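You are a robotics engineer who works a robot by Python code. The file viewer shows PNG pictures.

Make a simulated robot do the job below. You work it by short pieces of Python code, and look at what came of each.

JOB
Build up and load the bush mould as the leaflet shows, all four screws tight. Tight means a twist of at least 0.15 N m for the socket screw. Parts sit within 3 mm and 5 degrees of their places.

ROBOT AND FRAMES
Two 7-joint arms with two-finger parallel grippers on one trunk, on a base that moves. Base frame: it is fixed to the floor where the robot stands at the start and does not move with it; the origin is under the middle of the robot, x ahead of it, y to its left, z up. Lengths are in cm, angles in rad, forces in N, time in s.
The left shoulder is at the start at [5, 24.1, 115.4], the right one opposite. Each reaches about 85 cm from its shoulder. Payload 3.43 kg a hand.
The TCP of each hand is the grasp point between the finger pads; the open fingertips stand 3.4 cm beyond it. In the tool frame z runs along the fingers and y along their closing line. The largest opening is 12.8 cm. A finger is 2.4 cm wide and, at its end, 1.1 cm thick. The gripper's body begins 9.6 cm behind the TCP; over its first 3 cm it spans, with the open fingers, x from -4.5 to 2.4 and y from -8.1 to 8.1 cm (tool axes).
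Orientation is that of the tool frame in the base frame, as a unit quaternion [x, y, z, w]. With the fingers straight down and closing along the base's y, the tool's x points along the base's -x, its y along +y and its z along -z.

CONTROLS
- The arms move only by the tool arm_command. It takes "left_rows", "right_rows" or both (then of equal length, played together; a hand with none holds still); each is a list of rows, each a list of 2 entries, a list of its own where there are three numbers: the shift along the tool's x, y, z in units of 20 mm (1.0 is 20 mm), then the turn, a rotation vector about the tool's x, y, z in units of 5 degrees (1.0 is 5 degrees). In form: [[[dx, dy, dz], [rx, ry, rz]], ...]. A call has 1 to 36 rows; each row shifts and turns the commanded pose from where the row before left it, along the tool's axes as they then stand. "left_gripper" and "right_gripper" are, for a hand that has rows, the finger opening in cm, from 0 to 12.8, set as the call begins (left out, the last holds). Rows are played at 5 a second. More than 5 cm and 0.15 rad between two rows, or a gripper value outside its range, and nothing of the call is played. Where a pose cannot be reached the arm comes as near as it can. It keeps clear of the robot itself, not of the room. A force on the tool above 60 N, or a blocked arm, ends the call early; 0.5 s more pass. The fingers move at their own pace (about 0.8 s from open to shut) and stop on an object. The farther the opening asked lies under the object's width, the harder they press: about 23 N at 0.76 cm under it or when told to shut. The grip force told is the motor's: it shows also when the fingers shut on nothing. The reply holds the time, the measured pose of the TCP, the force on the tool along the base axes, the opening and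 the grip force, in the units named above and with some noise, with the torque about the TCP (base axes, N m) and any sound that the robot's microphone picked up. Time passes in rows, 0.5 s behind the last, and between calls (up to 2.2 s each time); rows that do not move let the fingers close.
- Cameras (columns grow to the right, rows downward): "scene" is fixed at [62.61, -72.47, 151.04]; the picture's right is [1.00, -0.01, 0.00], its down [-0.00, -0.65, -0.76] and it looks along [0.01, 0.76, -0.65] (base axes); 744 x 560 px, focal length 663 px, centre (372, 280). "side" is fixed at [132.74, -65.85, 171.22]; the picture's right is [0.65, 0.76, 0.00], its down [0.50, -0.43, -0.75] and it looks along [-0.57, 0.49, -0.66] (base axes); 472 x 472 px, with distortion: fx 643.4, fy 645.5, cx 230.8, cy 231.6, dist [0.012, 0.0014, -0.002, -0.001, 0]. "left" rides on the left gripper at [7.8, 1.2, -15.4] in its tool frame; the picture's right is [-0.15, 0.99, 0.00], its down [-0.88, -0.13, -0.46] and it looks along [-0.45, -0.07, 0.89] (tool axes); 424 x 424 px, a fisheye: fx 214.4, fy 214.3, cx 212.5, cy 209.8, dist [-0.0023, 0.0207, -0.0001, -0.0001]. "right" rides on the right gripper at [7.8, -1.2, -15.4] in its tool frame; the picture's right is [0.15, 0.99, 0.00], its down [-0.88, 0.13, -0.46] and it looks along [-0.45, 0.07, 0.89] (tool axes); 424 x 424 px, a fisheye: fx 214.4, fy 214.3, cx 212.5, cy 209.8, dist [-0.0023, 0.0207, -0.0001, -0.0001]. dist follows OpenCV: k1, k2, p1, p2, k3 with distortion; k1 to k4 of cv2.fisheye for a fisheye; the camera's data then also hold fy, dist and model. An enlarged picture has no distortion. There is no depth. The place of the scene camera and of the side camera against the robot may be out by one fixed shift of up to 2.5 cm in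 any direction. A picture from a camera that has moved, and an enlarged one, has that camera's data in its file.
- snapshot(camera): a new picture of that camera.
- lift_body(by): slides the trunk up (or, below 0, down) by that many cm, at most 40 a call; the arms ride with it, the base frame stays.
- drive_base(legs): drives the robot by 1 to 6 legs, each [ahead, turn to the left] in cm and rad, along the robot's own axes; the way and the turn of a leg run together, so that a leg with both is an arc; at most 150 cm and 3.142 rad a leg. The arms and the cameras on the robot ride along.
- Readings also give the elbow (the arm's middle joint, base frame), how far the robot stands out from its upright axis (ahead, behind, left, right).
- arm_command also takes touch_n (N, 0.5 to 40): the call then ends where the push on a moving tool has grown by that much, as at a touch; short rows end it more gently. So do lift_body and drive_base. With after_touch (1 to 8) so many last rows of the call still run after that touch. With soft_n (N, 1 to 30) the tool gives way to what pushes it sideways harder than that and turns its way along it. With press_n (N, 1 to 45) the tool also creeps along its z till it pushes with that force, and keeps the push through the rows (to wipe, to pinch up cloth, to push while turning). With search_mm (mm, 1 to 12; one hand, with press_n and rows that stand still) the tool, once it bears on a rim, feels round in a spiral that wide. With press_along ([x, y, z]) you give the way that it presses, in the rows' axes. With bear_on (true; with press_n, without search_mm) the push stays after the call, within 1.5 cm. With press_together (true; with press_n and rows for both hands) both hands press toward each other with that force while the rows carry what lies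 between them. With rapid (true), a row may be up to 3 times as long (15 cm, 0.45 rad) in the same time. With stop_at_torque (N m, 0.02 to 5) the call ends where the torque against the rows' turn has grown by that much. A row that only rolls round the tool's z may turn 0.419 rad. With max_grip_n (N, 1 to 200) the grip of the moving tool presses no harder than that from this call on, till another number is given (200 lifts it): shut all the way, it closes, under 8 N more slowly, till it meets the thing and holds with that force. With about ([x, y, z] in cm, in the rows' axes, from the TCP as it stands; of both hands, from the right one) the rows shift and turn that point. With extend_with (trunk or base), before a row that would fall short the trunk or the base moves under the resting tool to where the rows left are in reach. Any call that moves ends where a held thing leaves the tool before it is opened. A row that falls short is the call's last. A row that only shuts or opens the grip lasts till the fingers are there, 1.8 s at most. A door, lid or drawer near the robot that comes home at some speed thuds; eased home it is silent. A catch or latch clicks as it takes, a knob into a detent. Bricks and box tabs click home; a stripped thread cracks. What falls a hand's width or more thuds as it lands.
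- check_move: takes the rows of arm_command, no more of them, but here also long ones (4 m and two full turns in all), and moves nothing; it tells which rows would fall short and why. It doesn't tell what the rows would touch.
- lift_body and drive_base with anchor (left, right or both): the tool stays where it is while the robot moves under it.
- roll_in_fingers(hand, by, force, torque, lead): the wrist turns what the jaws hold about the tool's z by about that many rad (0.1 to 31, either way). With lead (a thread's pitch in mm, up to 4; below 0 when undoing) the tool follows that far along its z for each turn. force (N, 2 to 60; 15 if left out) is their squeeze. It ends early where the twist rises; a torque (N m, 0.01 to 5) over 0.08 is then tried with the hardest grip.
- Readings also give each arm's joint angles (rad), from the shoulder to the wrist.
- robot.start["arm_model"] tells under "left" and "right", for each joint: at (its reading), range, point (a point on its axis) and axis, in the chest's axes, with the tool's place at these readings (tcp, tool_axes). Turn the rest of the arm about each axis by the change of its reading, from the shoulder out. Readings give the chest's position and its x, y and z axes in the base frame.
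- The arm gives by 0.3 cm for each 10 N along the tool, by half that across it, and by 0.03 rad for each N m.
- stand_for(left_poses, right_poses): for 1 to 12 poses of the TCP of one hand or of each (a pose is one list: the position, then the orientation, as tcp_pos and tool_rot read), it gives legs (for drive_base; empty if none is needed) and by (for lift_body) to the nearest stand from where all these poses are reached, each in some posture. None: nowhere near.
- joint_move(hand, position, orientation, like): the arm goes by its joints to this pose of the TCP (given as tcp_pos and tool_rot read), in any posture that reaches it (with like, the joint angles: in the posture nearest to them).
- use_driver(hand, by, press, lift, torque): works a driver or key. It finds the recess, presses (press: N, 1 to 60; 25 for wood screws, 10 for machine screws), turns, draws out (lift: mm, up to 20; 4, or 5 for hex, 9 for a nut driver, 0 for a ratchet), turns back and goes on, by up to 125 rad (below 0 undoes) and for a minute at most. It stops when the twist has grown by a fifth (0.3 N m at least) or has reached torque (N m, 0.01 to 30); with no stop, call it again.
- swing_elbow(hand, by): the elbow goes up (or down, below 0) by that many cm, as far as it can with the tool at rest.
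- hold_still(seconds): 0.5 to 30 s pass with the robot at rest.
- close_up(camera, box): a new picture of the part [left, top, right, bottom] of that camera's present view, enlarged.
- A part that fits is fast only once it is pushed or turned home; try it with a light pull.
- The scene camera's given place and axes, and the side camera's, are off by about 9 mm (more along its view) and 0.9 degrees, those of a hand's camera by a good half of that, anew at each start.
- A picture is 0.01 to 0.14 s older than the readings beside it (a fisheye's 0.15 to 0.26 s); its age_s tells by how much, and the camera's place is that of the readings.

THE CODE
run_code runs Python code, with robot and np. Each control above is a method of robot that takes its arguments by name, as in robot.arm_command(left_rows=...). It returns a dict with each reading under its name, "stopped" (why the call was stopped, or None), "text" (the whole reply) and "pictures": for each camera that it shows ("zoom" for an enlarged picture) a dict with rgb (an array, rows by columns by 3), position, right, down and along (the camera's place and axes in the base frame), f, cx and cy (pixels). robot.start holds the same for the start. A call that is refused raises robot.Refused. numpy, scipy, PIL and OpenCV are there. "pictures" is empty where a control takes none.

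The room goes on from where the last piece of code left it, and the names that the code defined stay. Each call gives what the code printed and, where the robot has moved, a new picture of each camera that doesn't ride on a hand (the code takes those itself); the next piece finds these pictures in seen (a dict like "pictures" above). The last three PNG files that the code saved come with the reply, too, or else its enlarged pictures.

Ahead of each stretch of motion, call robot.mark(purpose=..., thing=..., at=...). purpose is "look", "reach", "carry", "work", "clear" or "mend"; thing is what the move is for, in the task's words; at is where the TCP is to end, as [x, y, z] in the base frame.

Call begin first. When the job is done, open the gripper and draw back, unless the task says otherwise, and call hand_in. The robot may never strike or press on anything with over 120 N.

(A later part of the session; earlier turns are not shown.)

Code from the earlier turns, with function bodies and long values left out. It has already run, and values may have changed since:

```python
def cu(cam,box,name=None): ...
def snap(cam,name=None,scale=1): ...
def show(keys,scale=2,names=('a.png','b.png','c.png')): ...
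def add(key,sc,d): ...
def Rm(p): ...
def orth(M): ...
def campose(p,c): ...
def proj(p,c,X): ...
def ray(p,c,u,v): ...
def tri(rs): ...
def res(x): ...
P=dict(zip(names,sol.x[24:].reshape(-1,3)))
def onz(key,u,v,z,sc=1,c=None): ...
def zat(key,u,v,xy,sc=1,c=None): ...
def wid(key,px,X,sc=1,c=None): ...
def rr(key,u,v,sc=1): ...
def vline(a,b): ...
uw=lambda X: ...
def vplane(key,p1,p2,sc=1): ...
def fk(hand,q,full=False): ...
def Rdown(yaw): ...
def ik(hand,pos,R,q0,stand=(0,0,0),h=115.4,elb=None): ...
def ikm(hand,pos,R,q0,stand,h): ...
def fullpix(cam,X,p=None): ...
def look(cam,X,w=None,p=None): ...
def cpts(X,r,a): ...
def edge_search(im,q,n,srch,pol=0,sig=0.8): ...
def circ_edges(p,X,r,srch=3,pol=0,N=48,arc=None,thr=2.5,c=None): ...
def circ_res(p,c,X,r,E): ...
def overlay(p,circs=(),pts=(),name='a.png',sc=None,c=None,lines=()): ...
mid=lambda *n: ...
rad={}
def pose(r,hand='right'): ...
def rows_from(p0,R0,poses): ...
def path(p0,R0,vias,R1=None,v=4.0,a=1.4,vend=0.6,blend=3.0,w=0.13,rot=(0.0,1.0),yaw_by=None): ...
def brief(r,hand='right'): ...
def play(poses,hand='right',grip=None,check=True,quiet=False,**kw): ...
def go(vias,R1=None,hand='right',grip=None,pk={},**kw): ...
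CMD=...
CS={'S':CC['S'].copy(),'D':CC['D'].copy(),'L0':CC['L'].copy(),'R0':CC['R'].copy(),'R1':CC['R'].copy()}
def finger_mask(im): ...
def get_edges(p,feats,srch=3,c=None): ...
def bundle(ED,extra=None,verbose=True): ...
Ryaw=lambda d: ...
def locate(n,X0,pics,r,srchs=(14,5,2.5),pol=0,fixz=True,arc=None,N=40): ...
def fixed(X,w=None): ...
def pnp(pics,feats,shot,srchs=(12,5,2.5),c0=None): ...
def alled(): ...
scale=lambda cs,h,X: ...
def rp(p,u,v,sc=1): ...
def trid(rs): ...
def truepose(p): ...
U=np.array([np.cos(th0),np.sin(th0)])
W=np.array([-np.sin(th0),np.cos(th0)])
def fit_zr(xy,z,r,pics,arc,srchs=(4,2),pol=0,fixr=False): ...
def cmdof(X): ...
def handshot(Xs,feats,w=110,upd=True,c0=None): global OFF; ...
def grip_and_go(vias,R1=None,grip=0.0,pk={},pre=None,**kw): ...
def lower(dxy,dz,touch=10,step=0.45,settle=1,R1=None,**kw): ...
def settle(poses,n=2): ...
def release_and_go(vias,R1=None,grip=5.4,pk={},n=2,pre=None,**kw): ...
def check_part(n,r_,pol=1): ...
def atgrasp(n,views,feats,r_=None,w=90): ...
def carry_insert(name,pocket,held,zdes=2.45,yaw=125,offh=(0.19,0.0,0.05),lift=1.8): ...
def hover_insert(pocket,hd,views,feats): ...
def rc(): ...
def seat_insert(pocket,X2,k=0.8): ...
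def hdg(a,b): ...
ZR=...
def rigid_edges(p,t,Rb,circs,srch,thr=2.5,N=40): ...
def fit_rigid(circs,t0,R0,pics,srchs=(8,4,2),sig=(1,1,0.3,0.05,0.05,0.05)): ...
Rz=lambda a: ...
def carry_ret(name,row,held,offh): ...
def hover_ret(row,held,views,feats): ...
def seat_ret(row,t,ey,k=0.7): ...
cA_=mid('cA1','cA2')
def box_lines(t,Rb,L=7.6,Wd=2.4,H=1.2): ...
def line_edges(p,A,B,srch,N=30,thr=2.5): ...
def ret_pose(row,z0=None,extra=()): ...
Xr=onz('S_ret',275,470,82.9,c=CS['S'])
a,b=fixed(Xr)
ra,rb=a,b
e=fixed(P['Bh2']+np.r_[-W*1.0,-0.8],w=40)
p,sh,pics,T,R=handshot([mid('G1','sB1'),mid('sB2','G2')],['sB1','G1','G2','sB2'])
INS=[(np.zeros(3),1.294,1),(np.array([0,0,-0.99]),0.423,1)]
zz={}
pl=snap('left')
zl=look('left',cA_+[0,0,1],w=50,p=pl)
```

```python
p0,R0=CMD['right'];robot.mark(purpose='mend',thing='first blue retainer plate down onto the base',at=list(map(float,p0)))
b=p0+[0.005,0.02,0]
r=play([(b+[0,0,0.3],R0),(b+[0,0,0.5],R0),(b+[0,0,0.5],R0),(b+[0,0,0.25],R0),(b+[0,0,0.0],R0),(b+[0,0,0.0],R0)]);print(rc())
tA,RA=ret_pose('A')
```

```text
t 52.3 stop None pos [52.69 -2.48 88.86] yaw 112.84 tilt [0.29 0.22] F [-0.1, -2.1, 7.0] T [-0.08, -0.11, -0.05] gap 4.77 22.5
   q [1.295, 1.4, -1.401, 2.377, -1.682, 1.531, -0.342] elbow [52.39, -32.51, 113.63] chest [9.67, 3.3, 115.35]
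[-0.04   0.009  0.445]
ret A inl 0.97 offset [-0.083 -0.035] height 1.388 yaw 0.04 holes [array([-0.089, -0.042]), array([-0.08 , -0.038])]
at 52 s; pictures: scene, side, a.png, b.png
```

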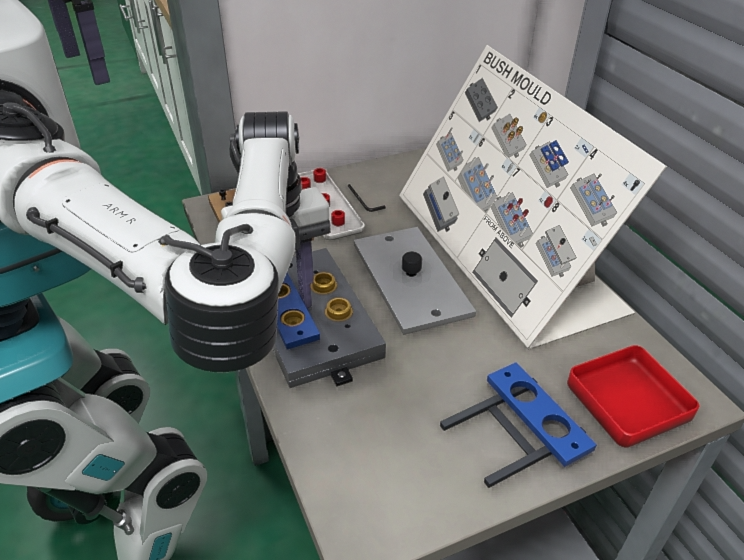

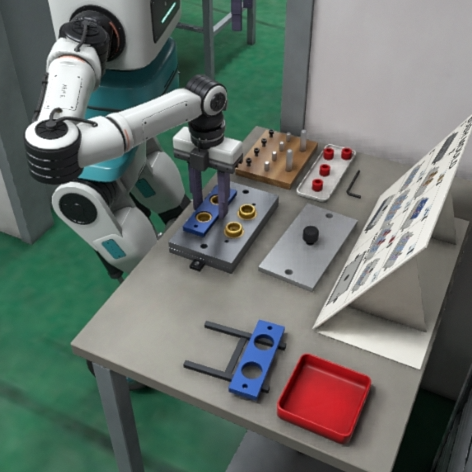

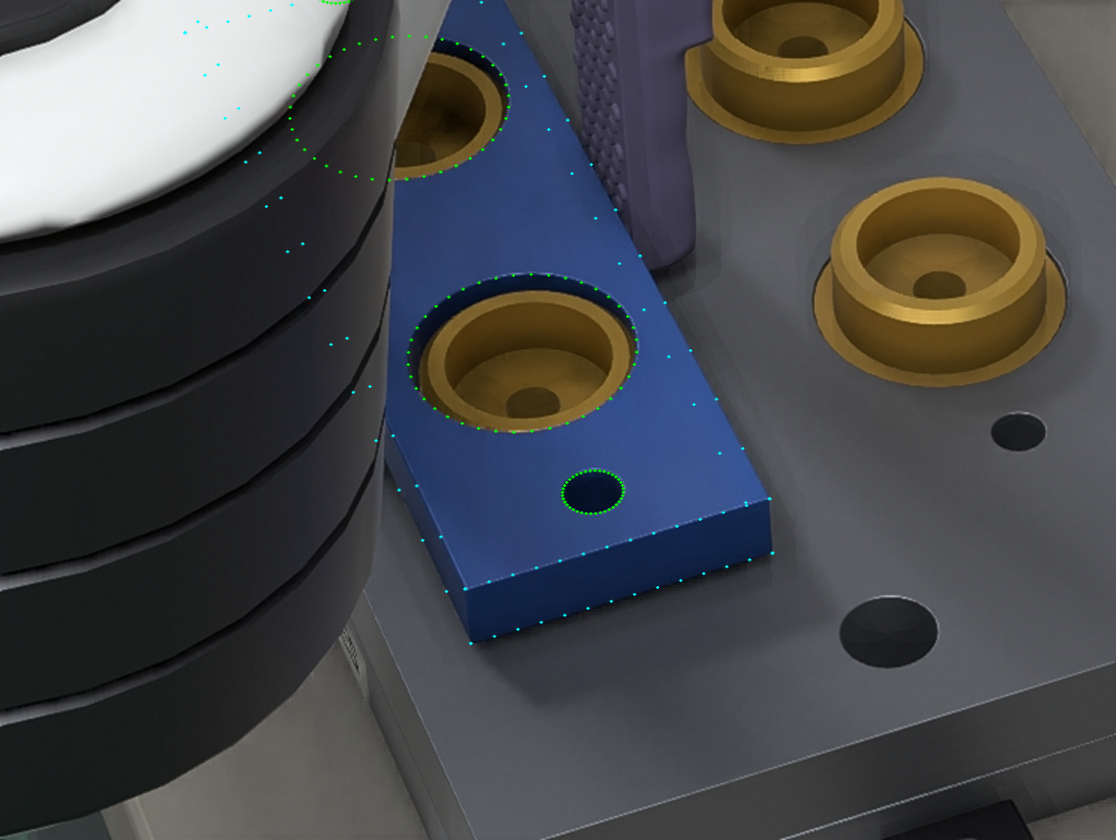

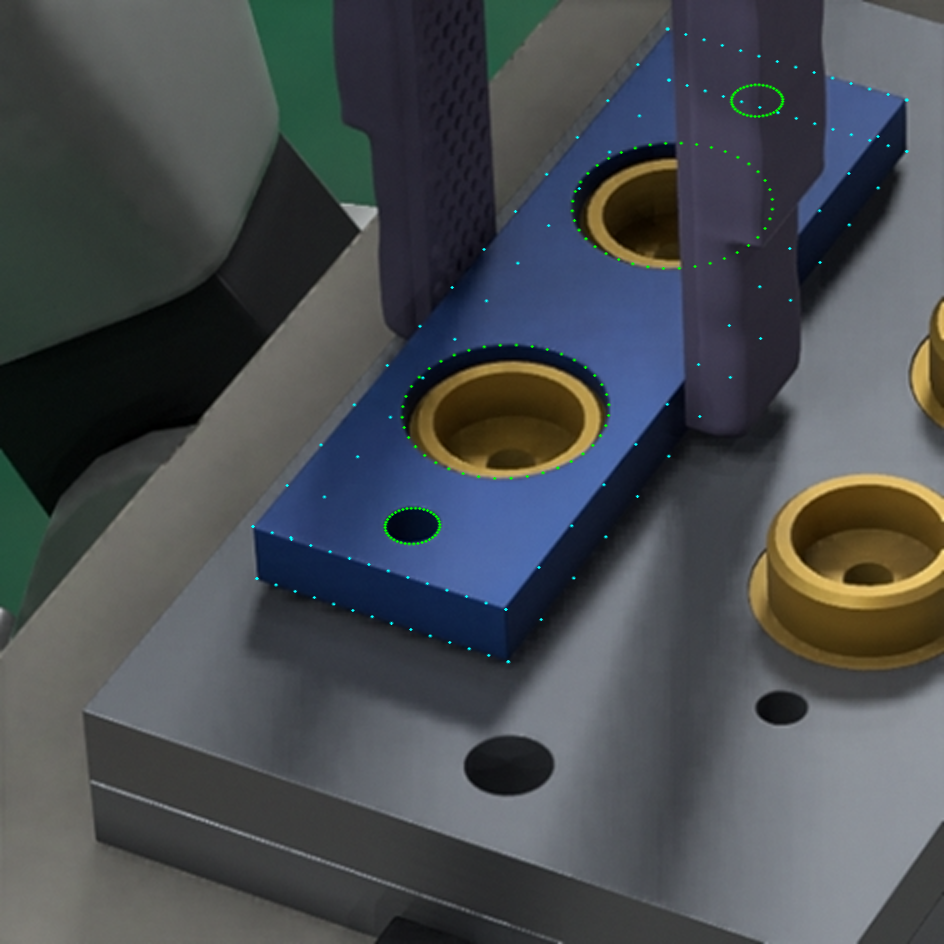

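```python
p0,R0=CMD['right'];u3=np.r_[U,0]
r=play([(p0+u3*s,R0) for s in (0.04,0.08,0.11,0.13,0.13)]);print(rc())
tA,RA=ret_pose('A')
```

```text
t 53.4 stop None pos [52.7  -2.48 88.87] yaw 113.0 tilt [0.19 0.29] F [-2.8, -1.6, 7.8] T [-0.05, -0.08, -0.02] gap 4.77 23.4
   q [1.297, 1.398, -1.401, 2.374, -1.679, 1.532, -0.346] elbow [52.27, -32.57, 113.43] chest [9.66, 3.3, 115.33]
[-0.149 -0.042  0.455]
ret A inl 0.98 offset [-0.076 -0.035] height 1.392 yaw 0.06 holes [array([-0.083, -0.042]), array([-0.071, -0.037])]
at 53 s; pictures: scene, side, a.png, b.png
```

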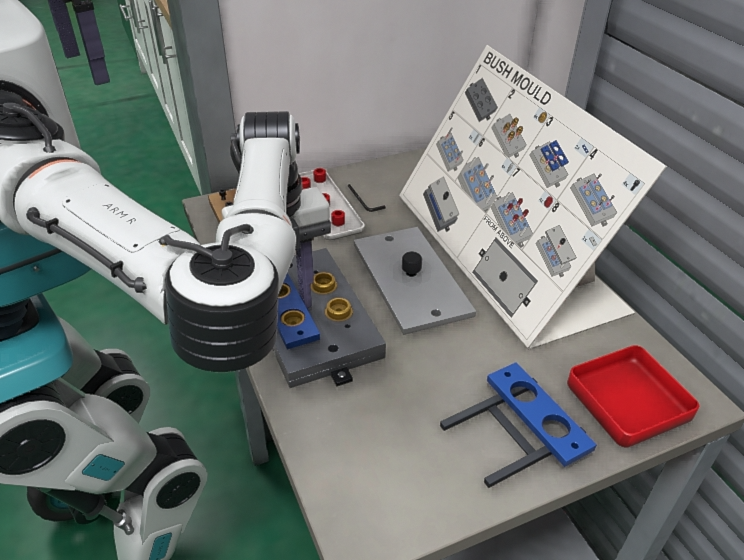

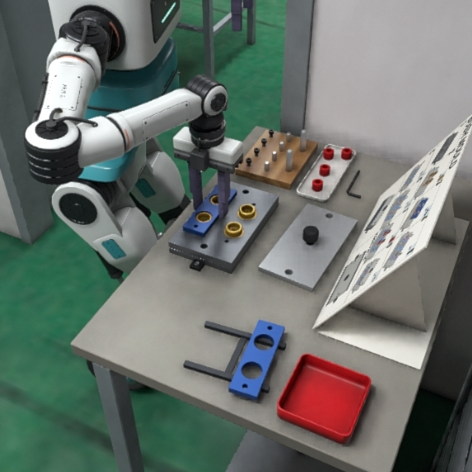

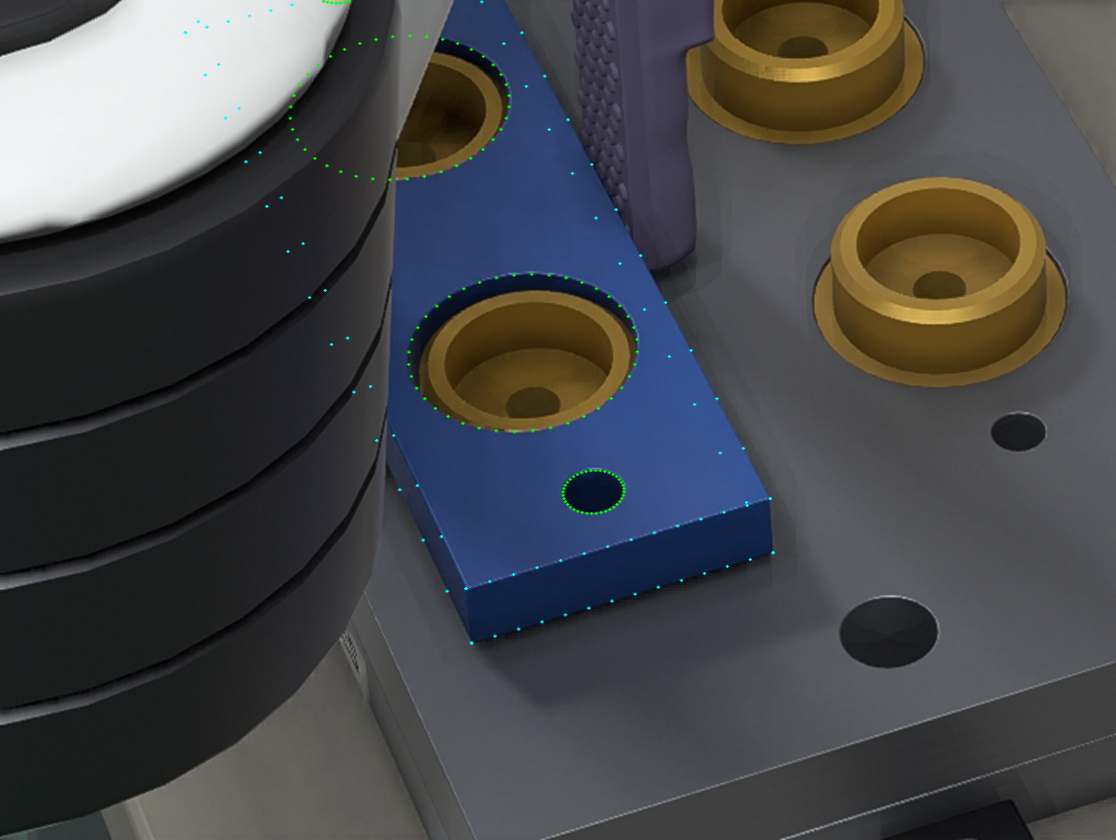

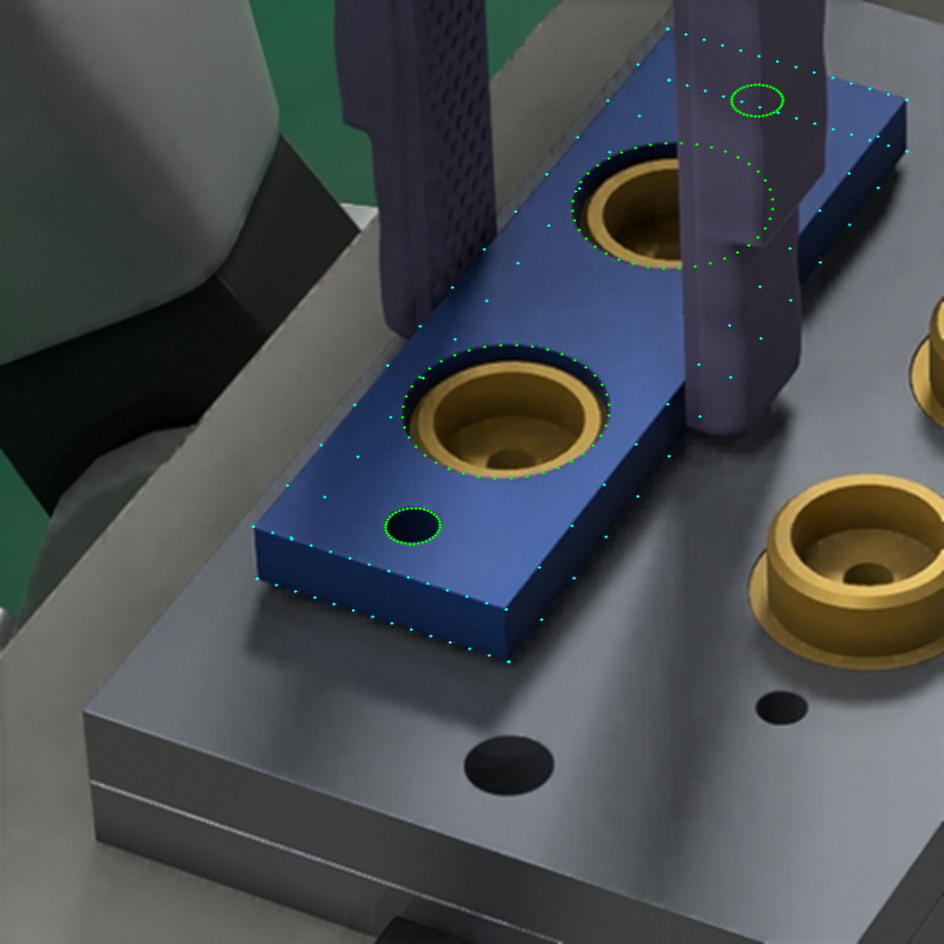

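```python
p0,R0=CMD['right'];b=p0-u3*0.035
r=play([(p0+[0,0,0.15],R0),(b+[0,0,0.28],R0),(b+[0,0,0.34],R0),(b+[0,0,0.34],R0),(b+[0,0,0.2],R0),(b+[0,0,0.1],R0),(b+[0,0,0.1],R0)]);print(rc())
tA,RA=ret_pose('A')
```

```text
t 54.9 stop None pos [52.79 -2.4  88.6 ] yaw 113.0 tilt [-0.06  0.32] F [0.8, 0.1, -0.7] T [0.08, 0.04, 0.02] gap 4.77 23.1
   q [1.292, 1.396, -1.401, 2.367, -1.679, 1.525, -0.351] elbow [52.1, -32.51, 113.74] chest [9.76, 3.44, 115.34]
[-0.027  0.052  0.085]
ret A inl 0.98 offset [0.034 0.062] height 1.208 yaw 0.08 holes [array([0.024, 0.054]), array([0.041, 0.061])]
at 55 s; pictures: scene, side, a.png, b.png
```

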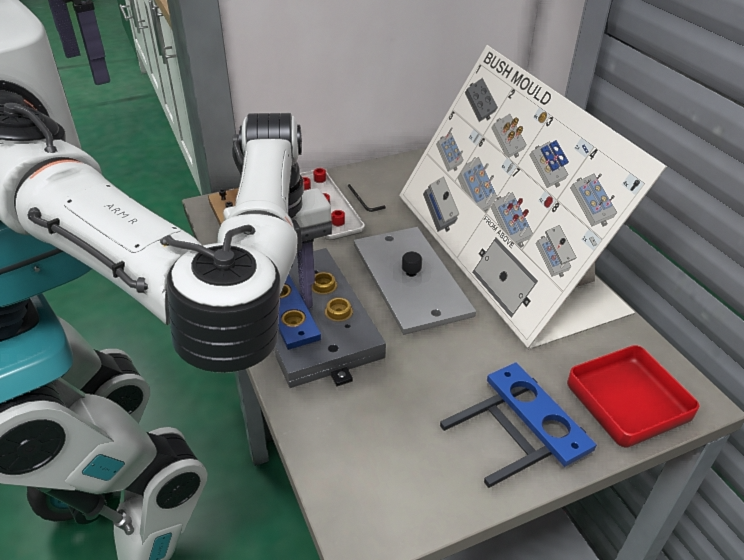

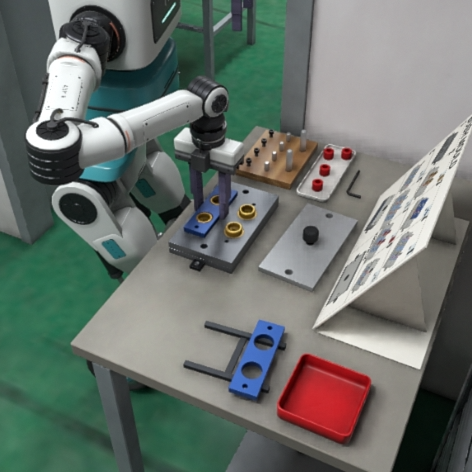

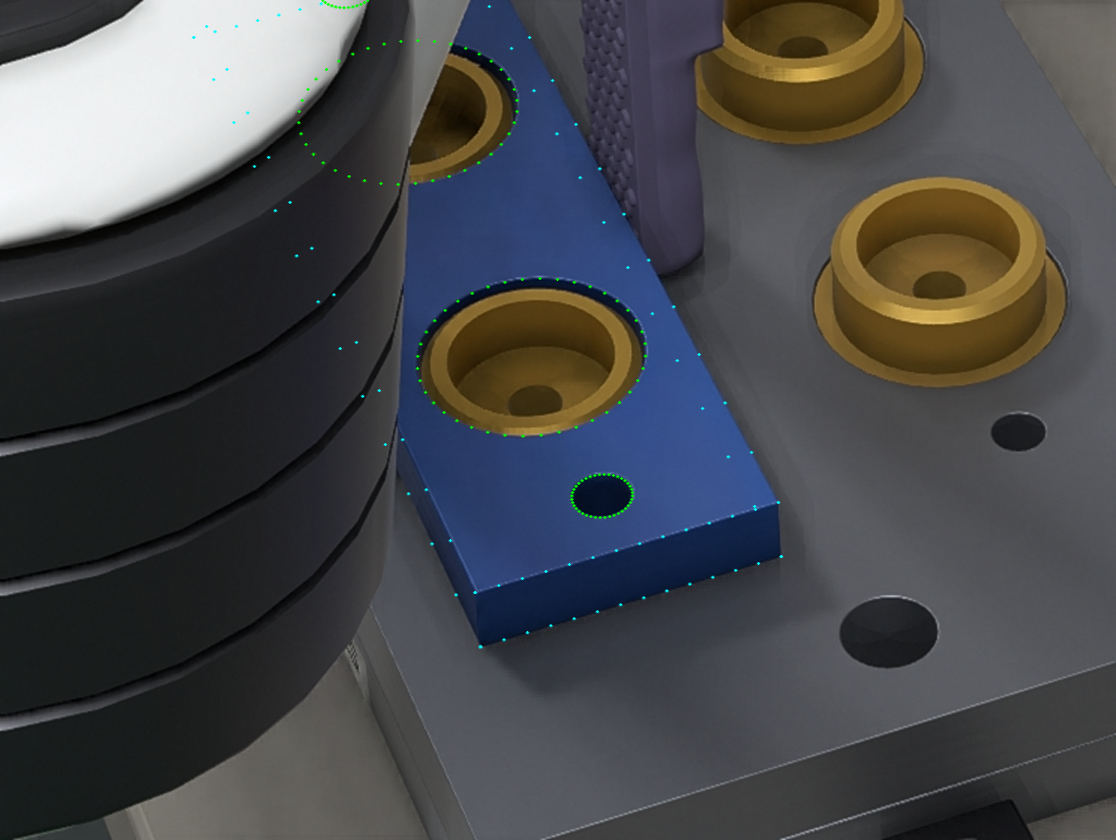

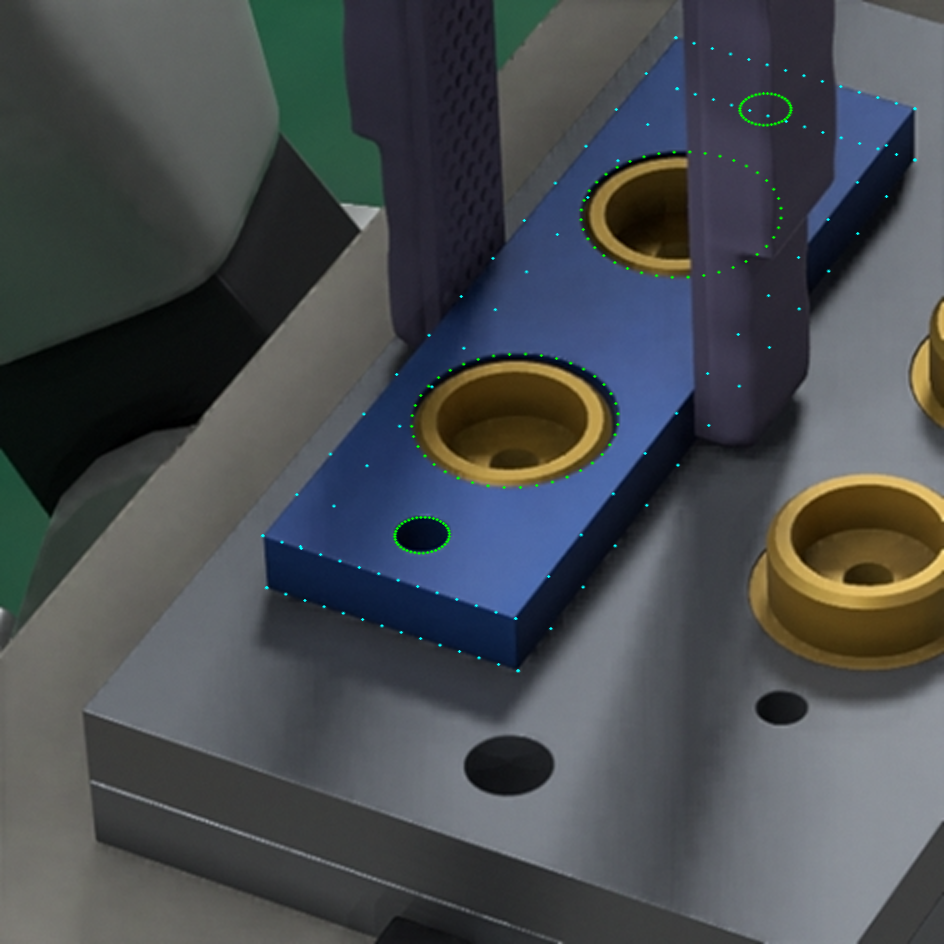

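```python
p0,R0=CMD['right'];b=p0+[-0.04,-0.07,0.02]
robot.mark(purpose='carry',thing='first blue retainer plate onto its screw holes',at=list(map(float,b)))
r=play([(b,R0),(b,R0)]);print(rc())
tA,RA=ret_pose('A')
```

```text
t 55.6 stop None pos [52.72 -2.3  88.58] yaw 113.0 tilt [-0.1   0.06] F [-0.6, -0.9, 0.0] T [0.15, 0.03, 0.08] gap 4.77 23.5
   q [1.292, 1.395, -1.401, 2.368, -1.677, 1.531, -0.347] elbow [52.52, -32.56, 113.89] chest [9.76, 3.44, 115.34]
[-0.057  0.222  0.045]
ret A inl 0.98 offset [-0.055  0.006] height 1.225 yaw -0.02 holes [array([-0.055,  0.002]), array([-0.059,  0.   ])]
at 56 s; pictures: scene, side, a.png, b.png
```

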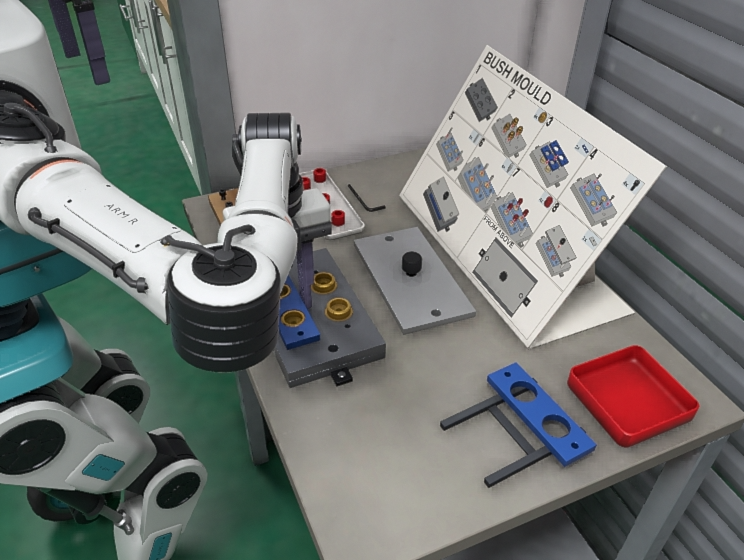

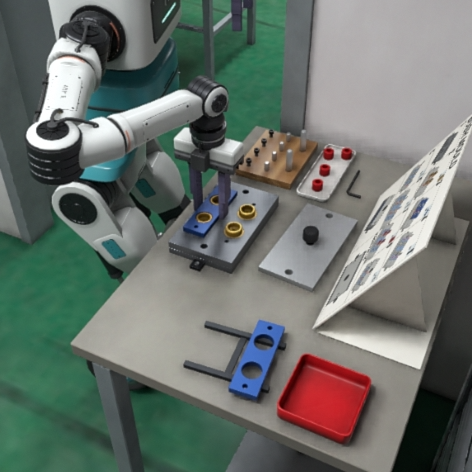

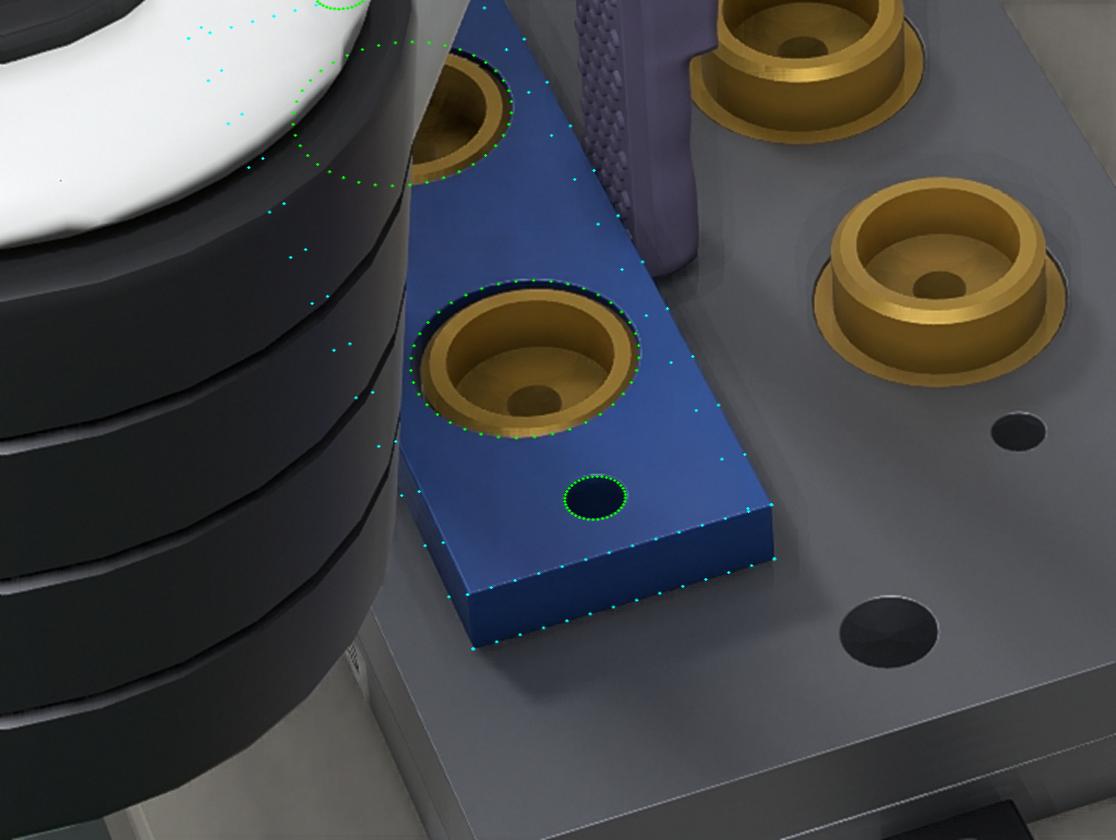

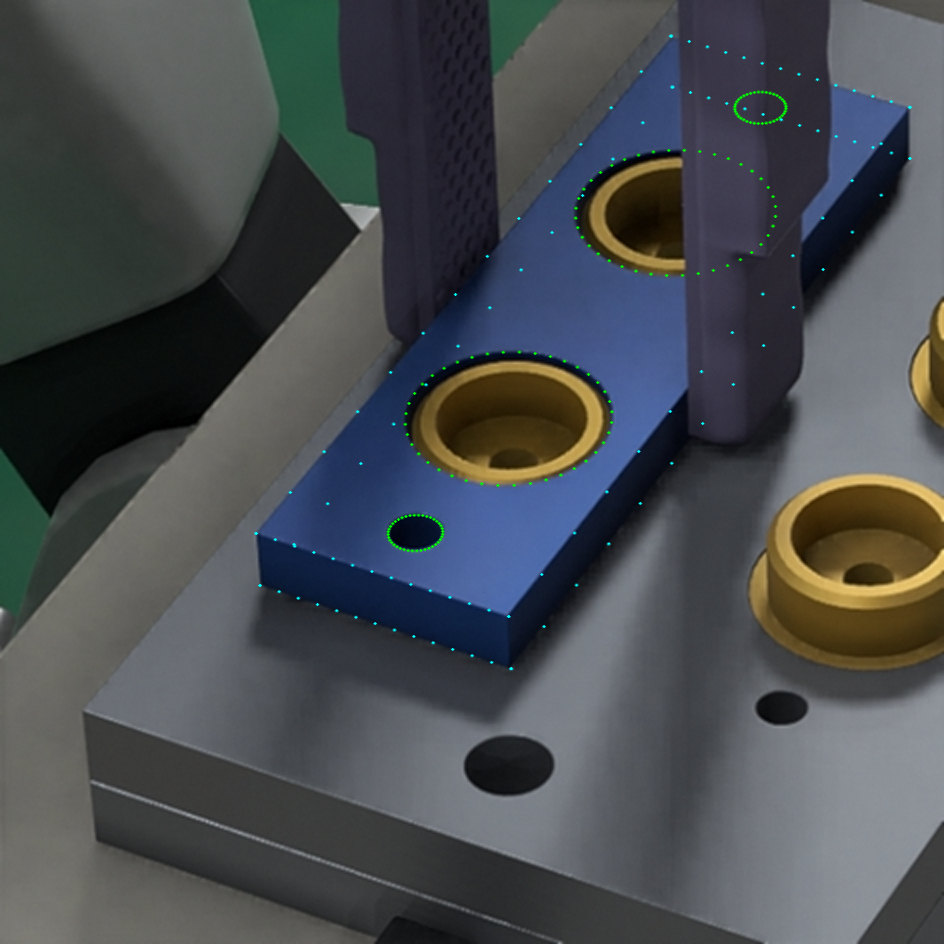

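```python
for n in ['Bc1','Bc2']: check_part(n,rad[n],0)
cB=mid('Bh1','Bh2','Bc1','Bc2')
g=np.r_[cB[:2],ZR-0.92+3.4]-[0.14,-0.18,0.02];c0=CMD['right'][0]
robot.mark(purpose='reach',thing='second blue retainer plate',at=list(map(float,g)))
r=release_and_go([c0+[0,0,3.6],np.r_[g[:2],91.3],g],Ryaw(95.5),grip=5.9,pk=dict(blend=[1.8,2.6],vend=0.4,rot=(0.1,0.85)));print('  read-cmd',rc())
p,sh,pics,T,R=handshot([P['Bc1'],P['Bc2']],['Bc1','Bc2','Bh1','Bh2'],w=130)
held=(cB-T)@R;print('in tool',held,[(P[n]-T)@R for n in ('Bh1','Bh2')])
tA,RA=ret_pose('A')
overlay(pics[0],[(P[n],rad[n]) for n in ['Bc1','Bc2','Bh1','Bh2']],c=CS[sh],name='c.png')
```

```text
locate Bc1 [ 84.466 -16.926  84.238] n 80 inl 1.0 med 0.14
  moved [-0.002 -0.     0.   ]
locate Bc2 [ 87.431 -22.364  84.238] n 80 inl 1.0 med 0.15
  moved [ 0.003  0.    -0.   ]
t 59.3 stop None pos [ 85.9  -19.43  86.7 ] yaw 118.31 tilt [0. 0.] F [-0.2, 0.2, 0.3] T [0.0, -0.02, 0.0] gap 5.84 0.0
   q [1.326, 1.127, -1.332, 0.756, -1.653, 1.508, -1.794] elbow [56.25, -25.5, 112.43] chest [9.78, 3.25, 115.41]
  read-cmd [0.09  0.034 0.002]
pnp R15 [-0.116  0.435 -0.21 ] [-5.472 -2.082 -6.14 ] n 174 inl 0.97 med 0.22
  true [ 86.007 -19.655  86.71 ] off [ 0.198 -0.191  0.013] true-read [ 0.107 -0.225  0.01 ] rot err [ 0.14  0.06 -0.19]
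in tool [ 0.031 -0.046  2.473] [array([ 6.426, -0.087,  2.489]), array([-6.364, -0.002,  2.456])]
ret A inl 0.97 offset [-0.017 -0.042] height 1.246 yaw -0.18 holes [array([-0.   , -0.039]), array([-0.036, -0.055])]
at 59 s; pictures: scene, side, a.png, b.png, c.png
```

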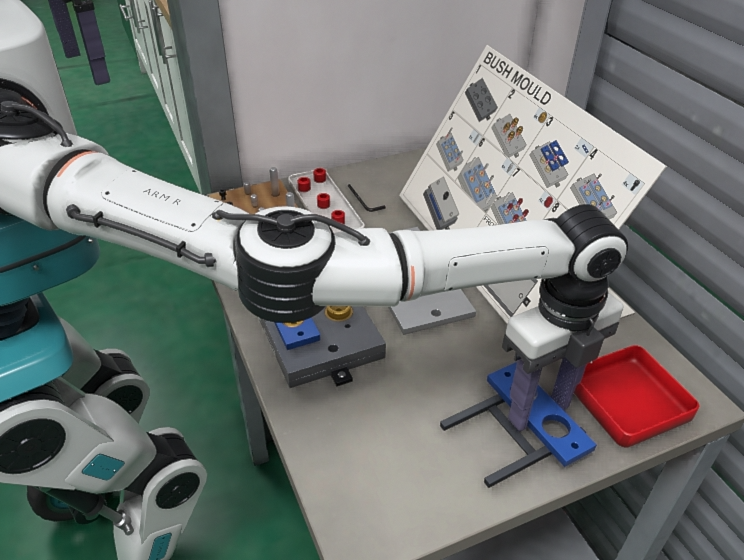

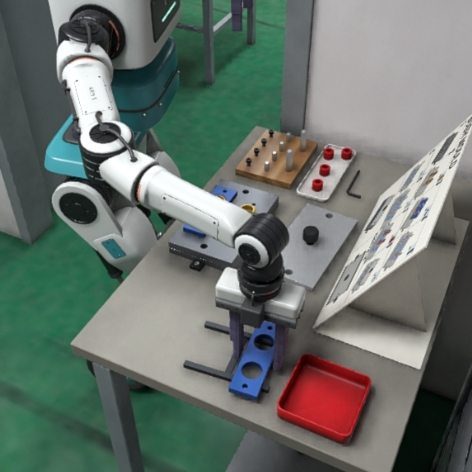

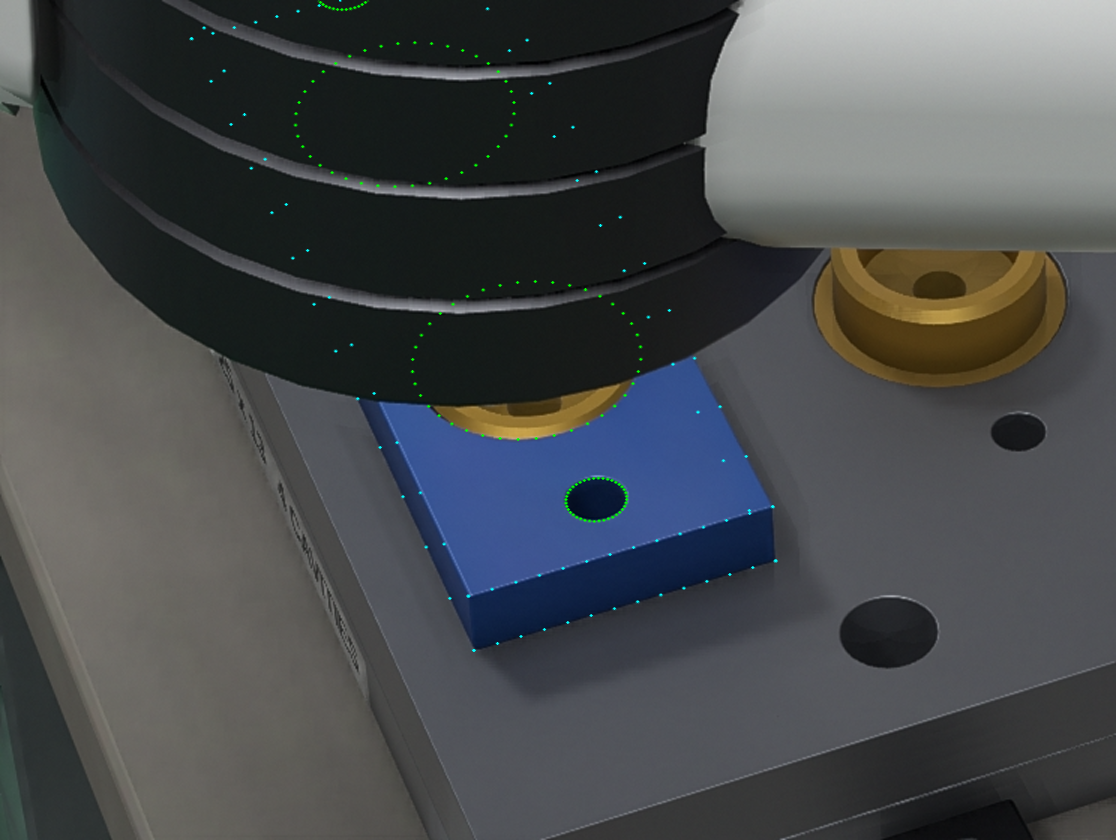

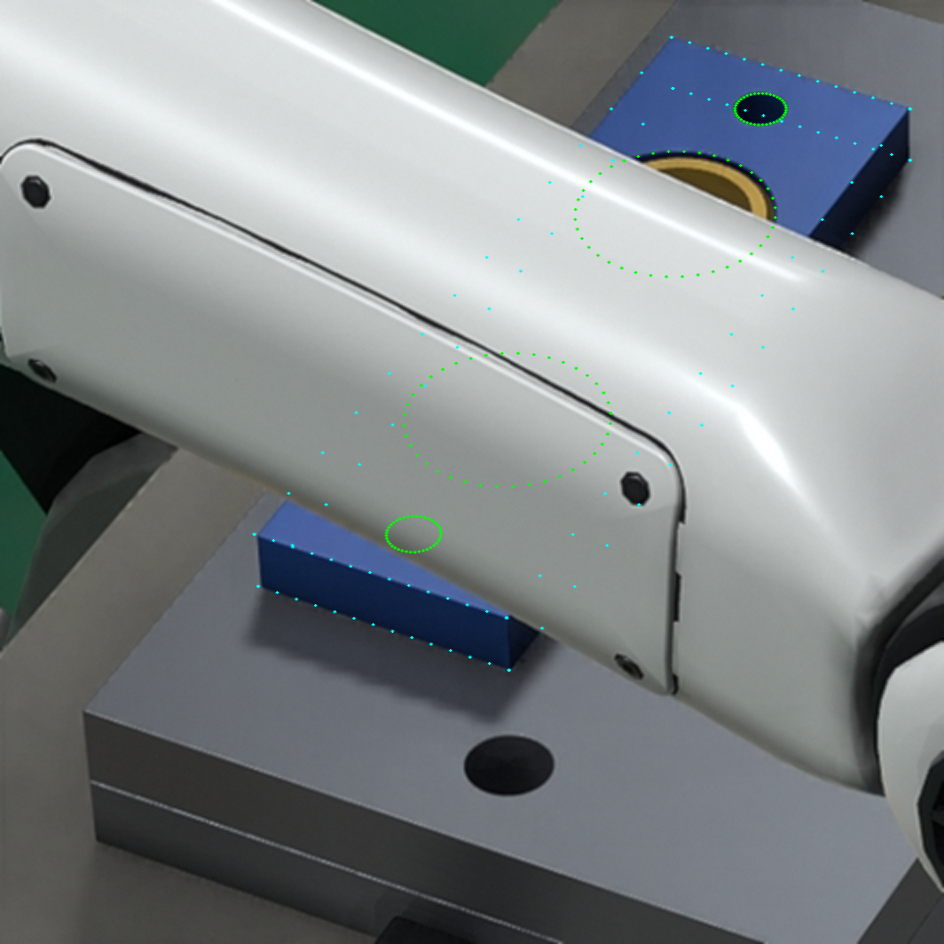

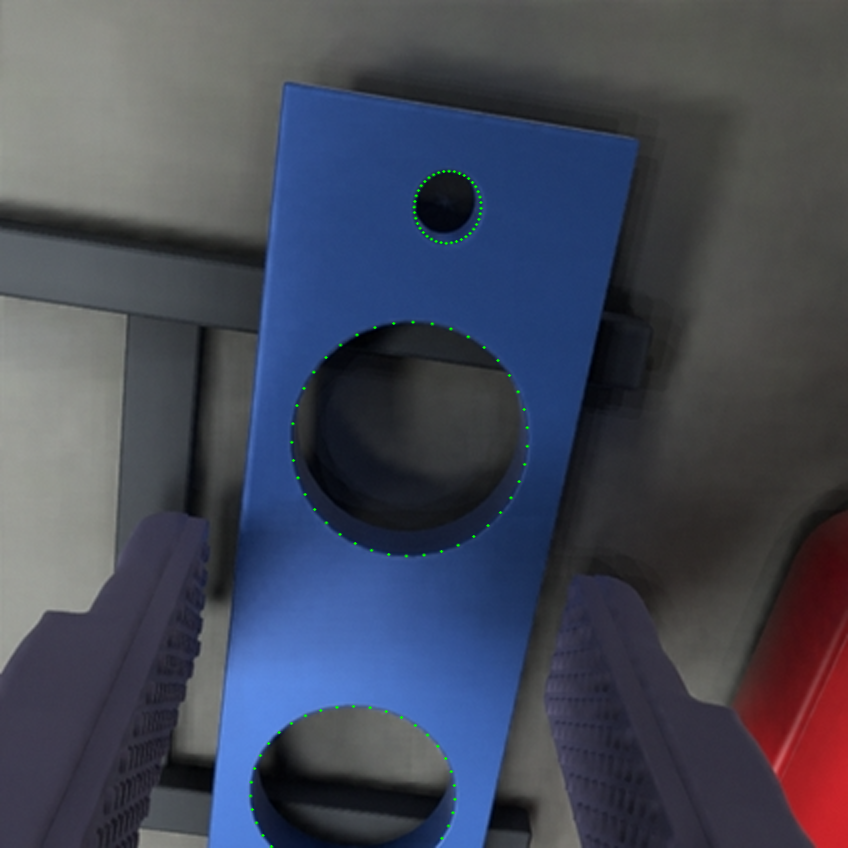

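```python
r=carry_ret('second blue retainer plate','B',held,np.array([0.2,-0.08,0.1]));print('read-cmd',rc())
t,Rb,ey=hover_ret('B',held,[P['G1'],P['G2'],P['lH1'],P['lH2']],['G1','G2','lH1','lH2'])
snap('right','c.png',2);
```

```text
t 63.3 stop None pos [59.04  0.22 90.35] yaw 113.0 tilt [-0.06 -0.1 ] F [-1.1, 0.3, -2.1] T [0.0, 0.02, -0.03] gap 4.78 22.8
   q [1.339, 1.276, -1.361, 2.115, -1.632, 1.597, -0.487] elbow [54.65, -29.38, 113.26] chest [9.84, 3.34, 115.37]
read-cmd [0.025 0.016 0.127]
pnp R16 [-0.041  0.191 -0.218] [-9.042 -2.401 -5.617] n 86 inl 1.0 med 0.13
  true [59.259  0.15  90.343] off [ 0.244 -0.055  0.12 ] true-read [ 0.219 -0.07  -0.007] rot err [-0.08  0.04  0.05]
rigid n 372 inl 0.82 med 0.32 dx [-0.004 -0.05  -0.07 ] drot [-0.017  0.212  0.206]
err [ 0.039 -0.028  2.767] yaw err 0.15126753992532826 tilt [0.25  0.096]
at 63 s; pictures: scene, side, a.png, b.png, c.png
```

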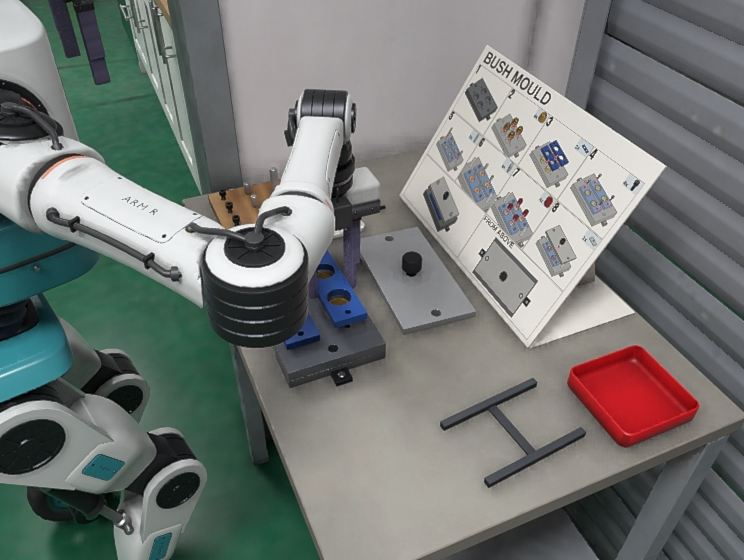

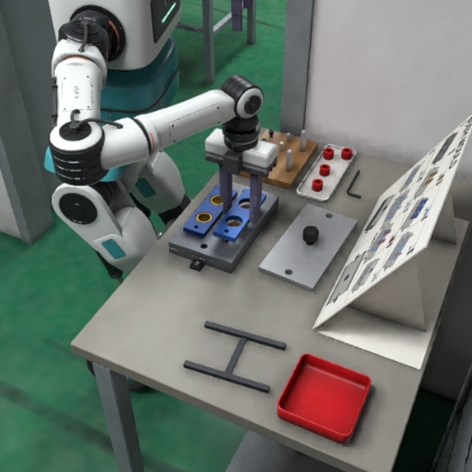

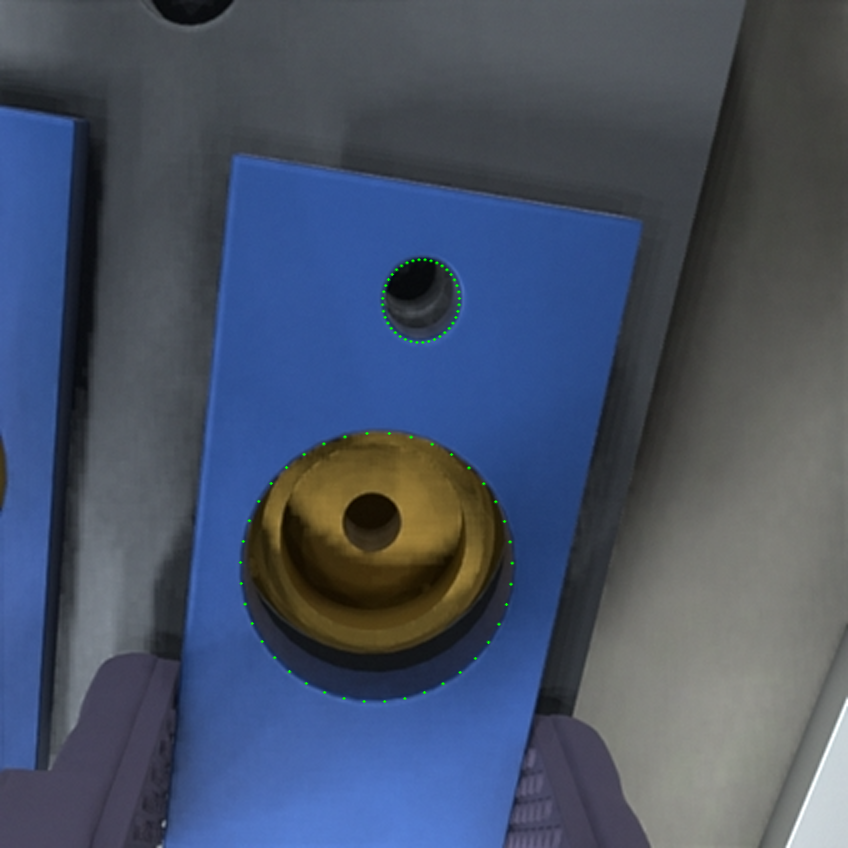

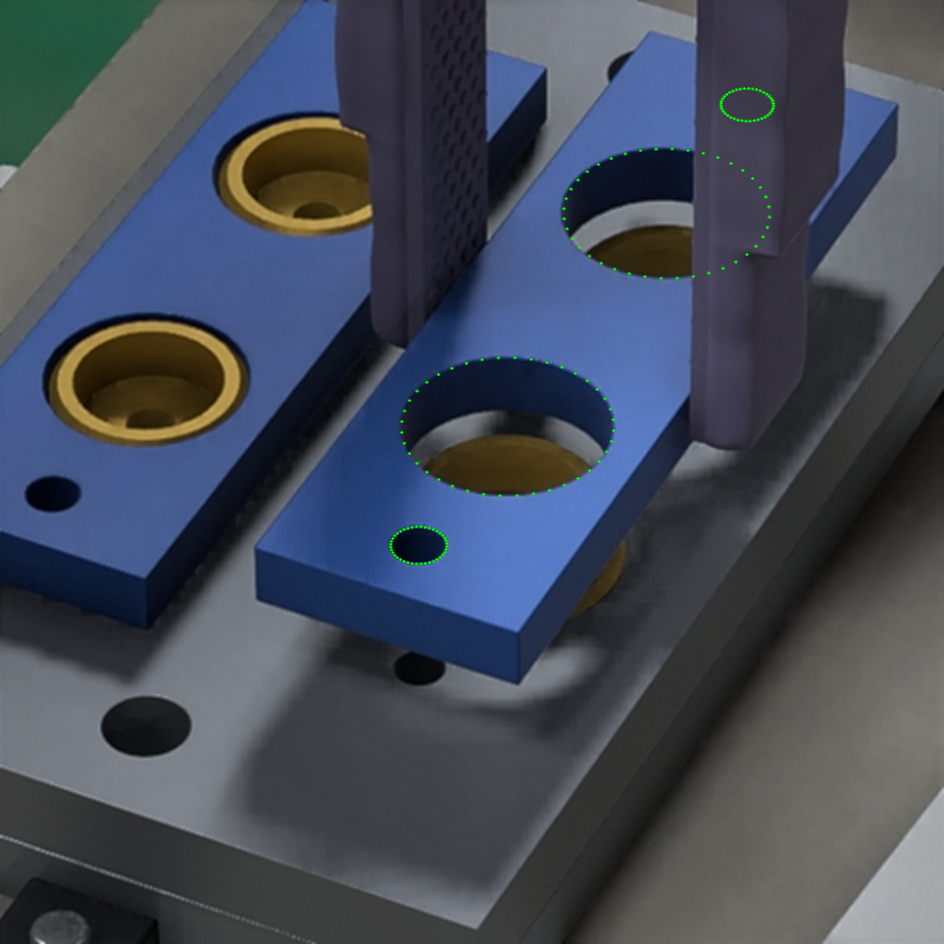

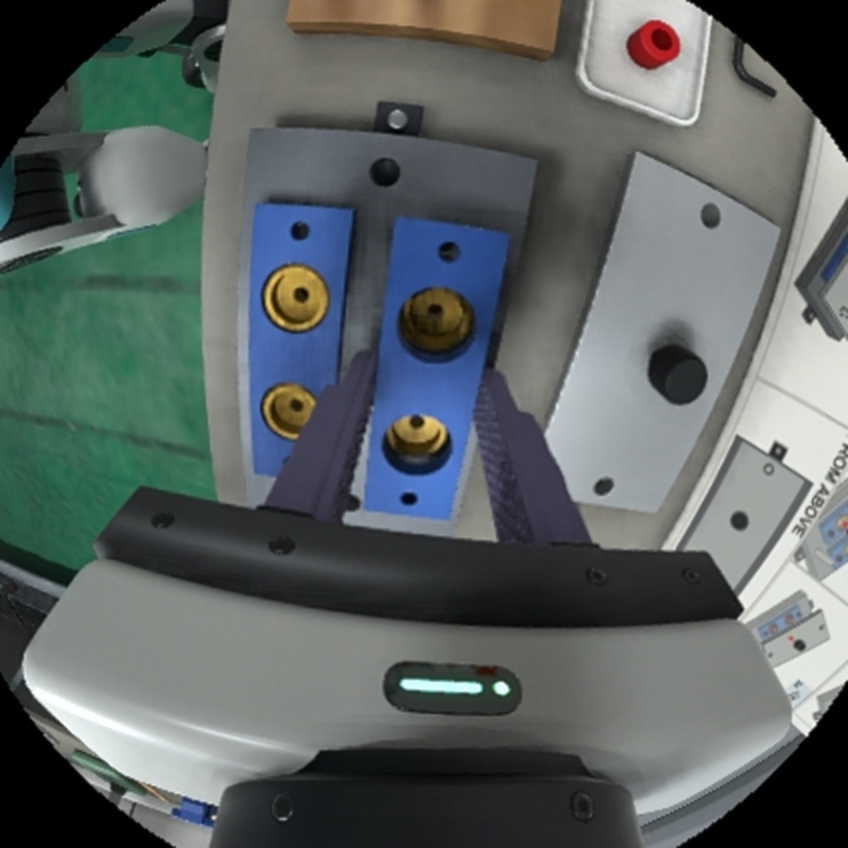

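```python
t2,Rb2=ret_pose('B',z0=t[2])
cBb=mid('cB1','cB2');e=(t+t2)/2-cBb+[0.008,0.004,0];print(e)
r=lower(-e[:2],e[2]-1.2+0.15,settle=1,R1=Rz(-np.radians(ey))@CMD['right'][1]);print(rc())
tB,RB=ret_pose('B')
```

```text
ret B inl 0.98 offset [ 0.076 -0.1  ] height 2.83 yaw 0.3 holes [array([ 0.043, -0.113]), array([ 0.106, -0.09 ])]
[ 0.065 -0.06   2.798]
t 64.7 stop None pos [59.07  0.38 88.62] yaw 113.0 tilt [0. 0.] F [-0.7, -1.8, 4.1] T [0.0, -0.08, -0.01] gap 4.78 23.5
   q [1.304, 1.271, -1.379, 2.11, -1.669, 1.559, -0.485] elbow [54.44, -29.52, 112.83] chest [9.79, 3.34, 115.38]
[0.12  0.116 0.146]
ret B inl 0.98 offset [0.002 0.03 ] height 1.209 yaw 0.32 holes [array([-0.033,  0.016]), array([0.034, 0.041])]
at 65 s; pictures: scene, side, a.png, b.png
```

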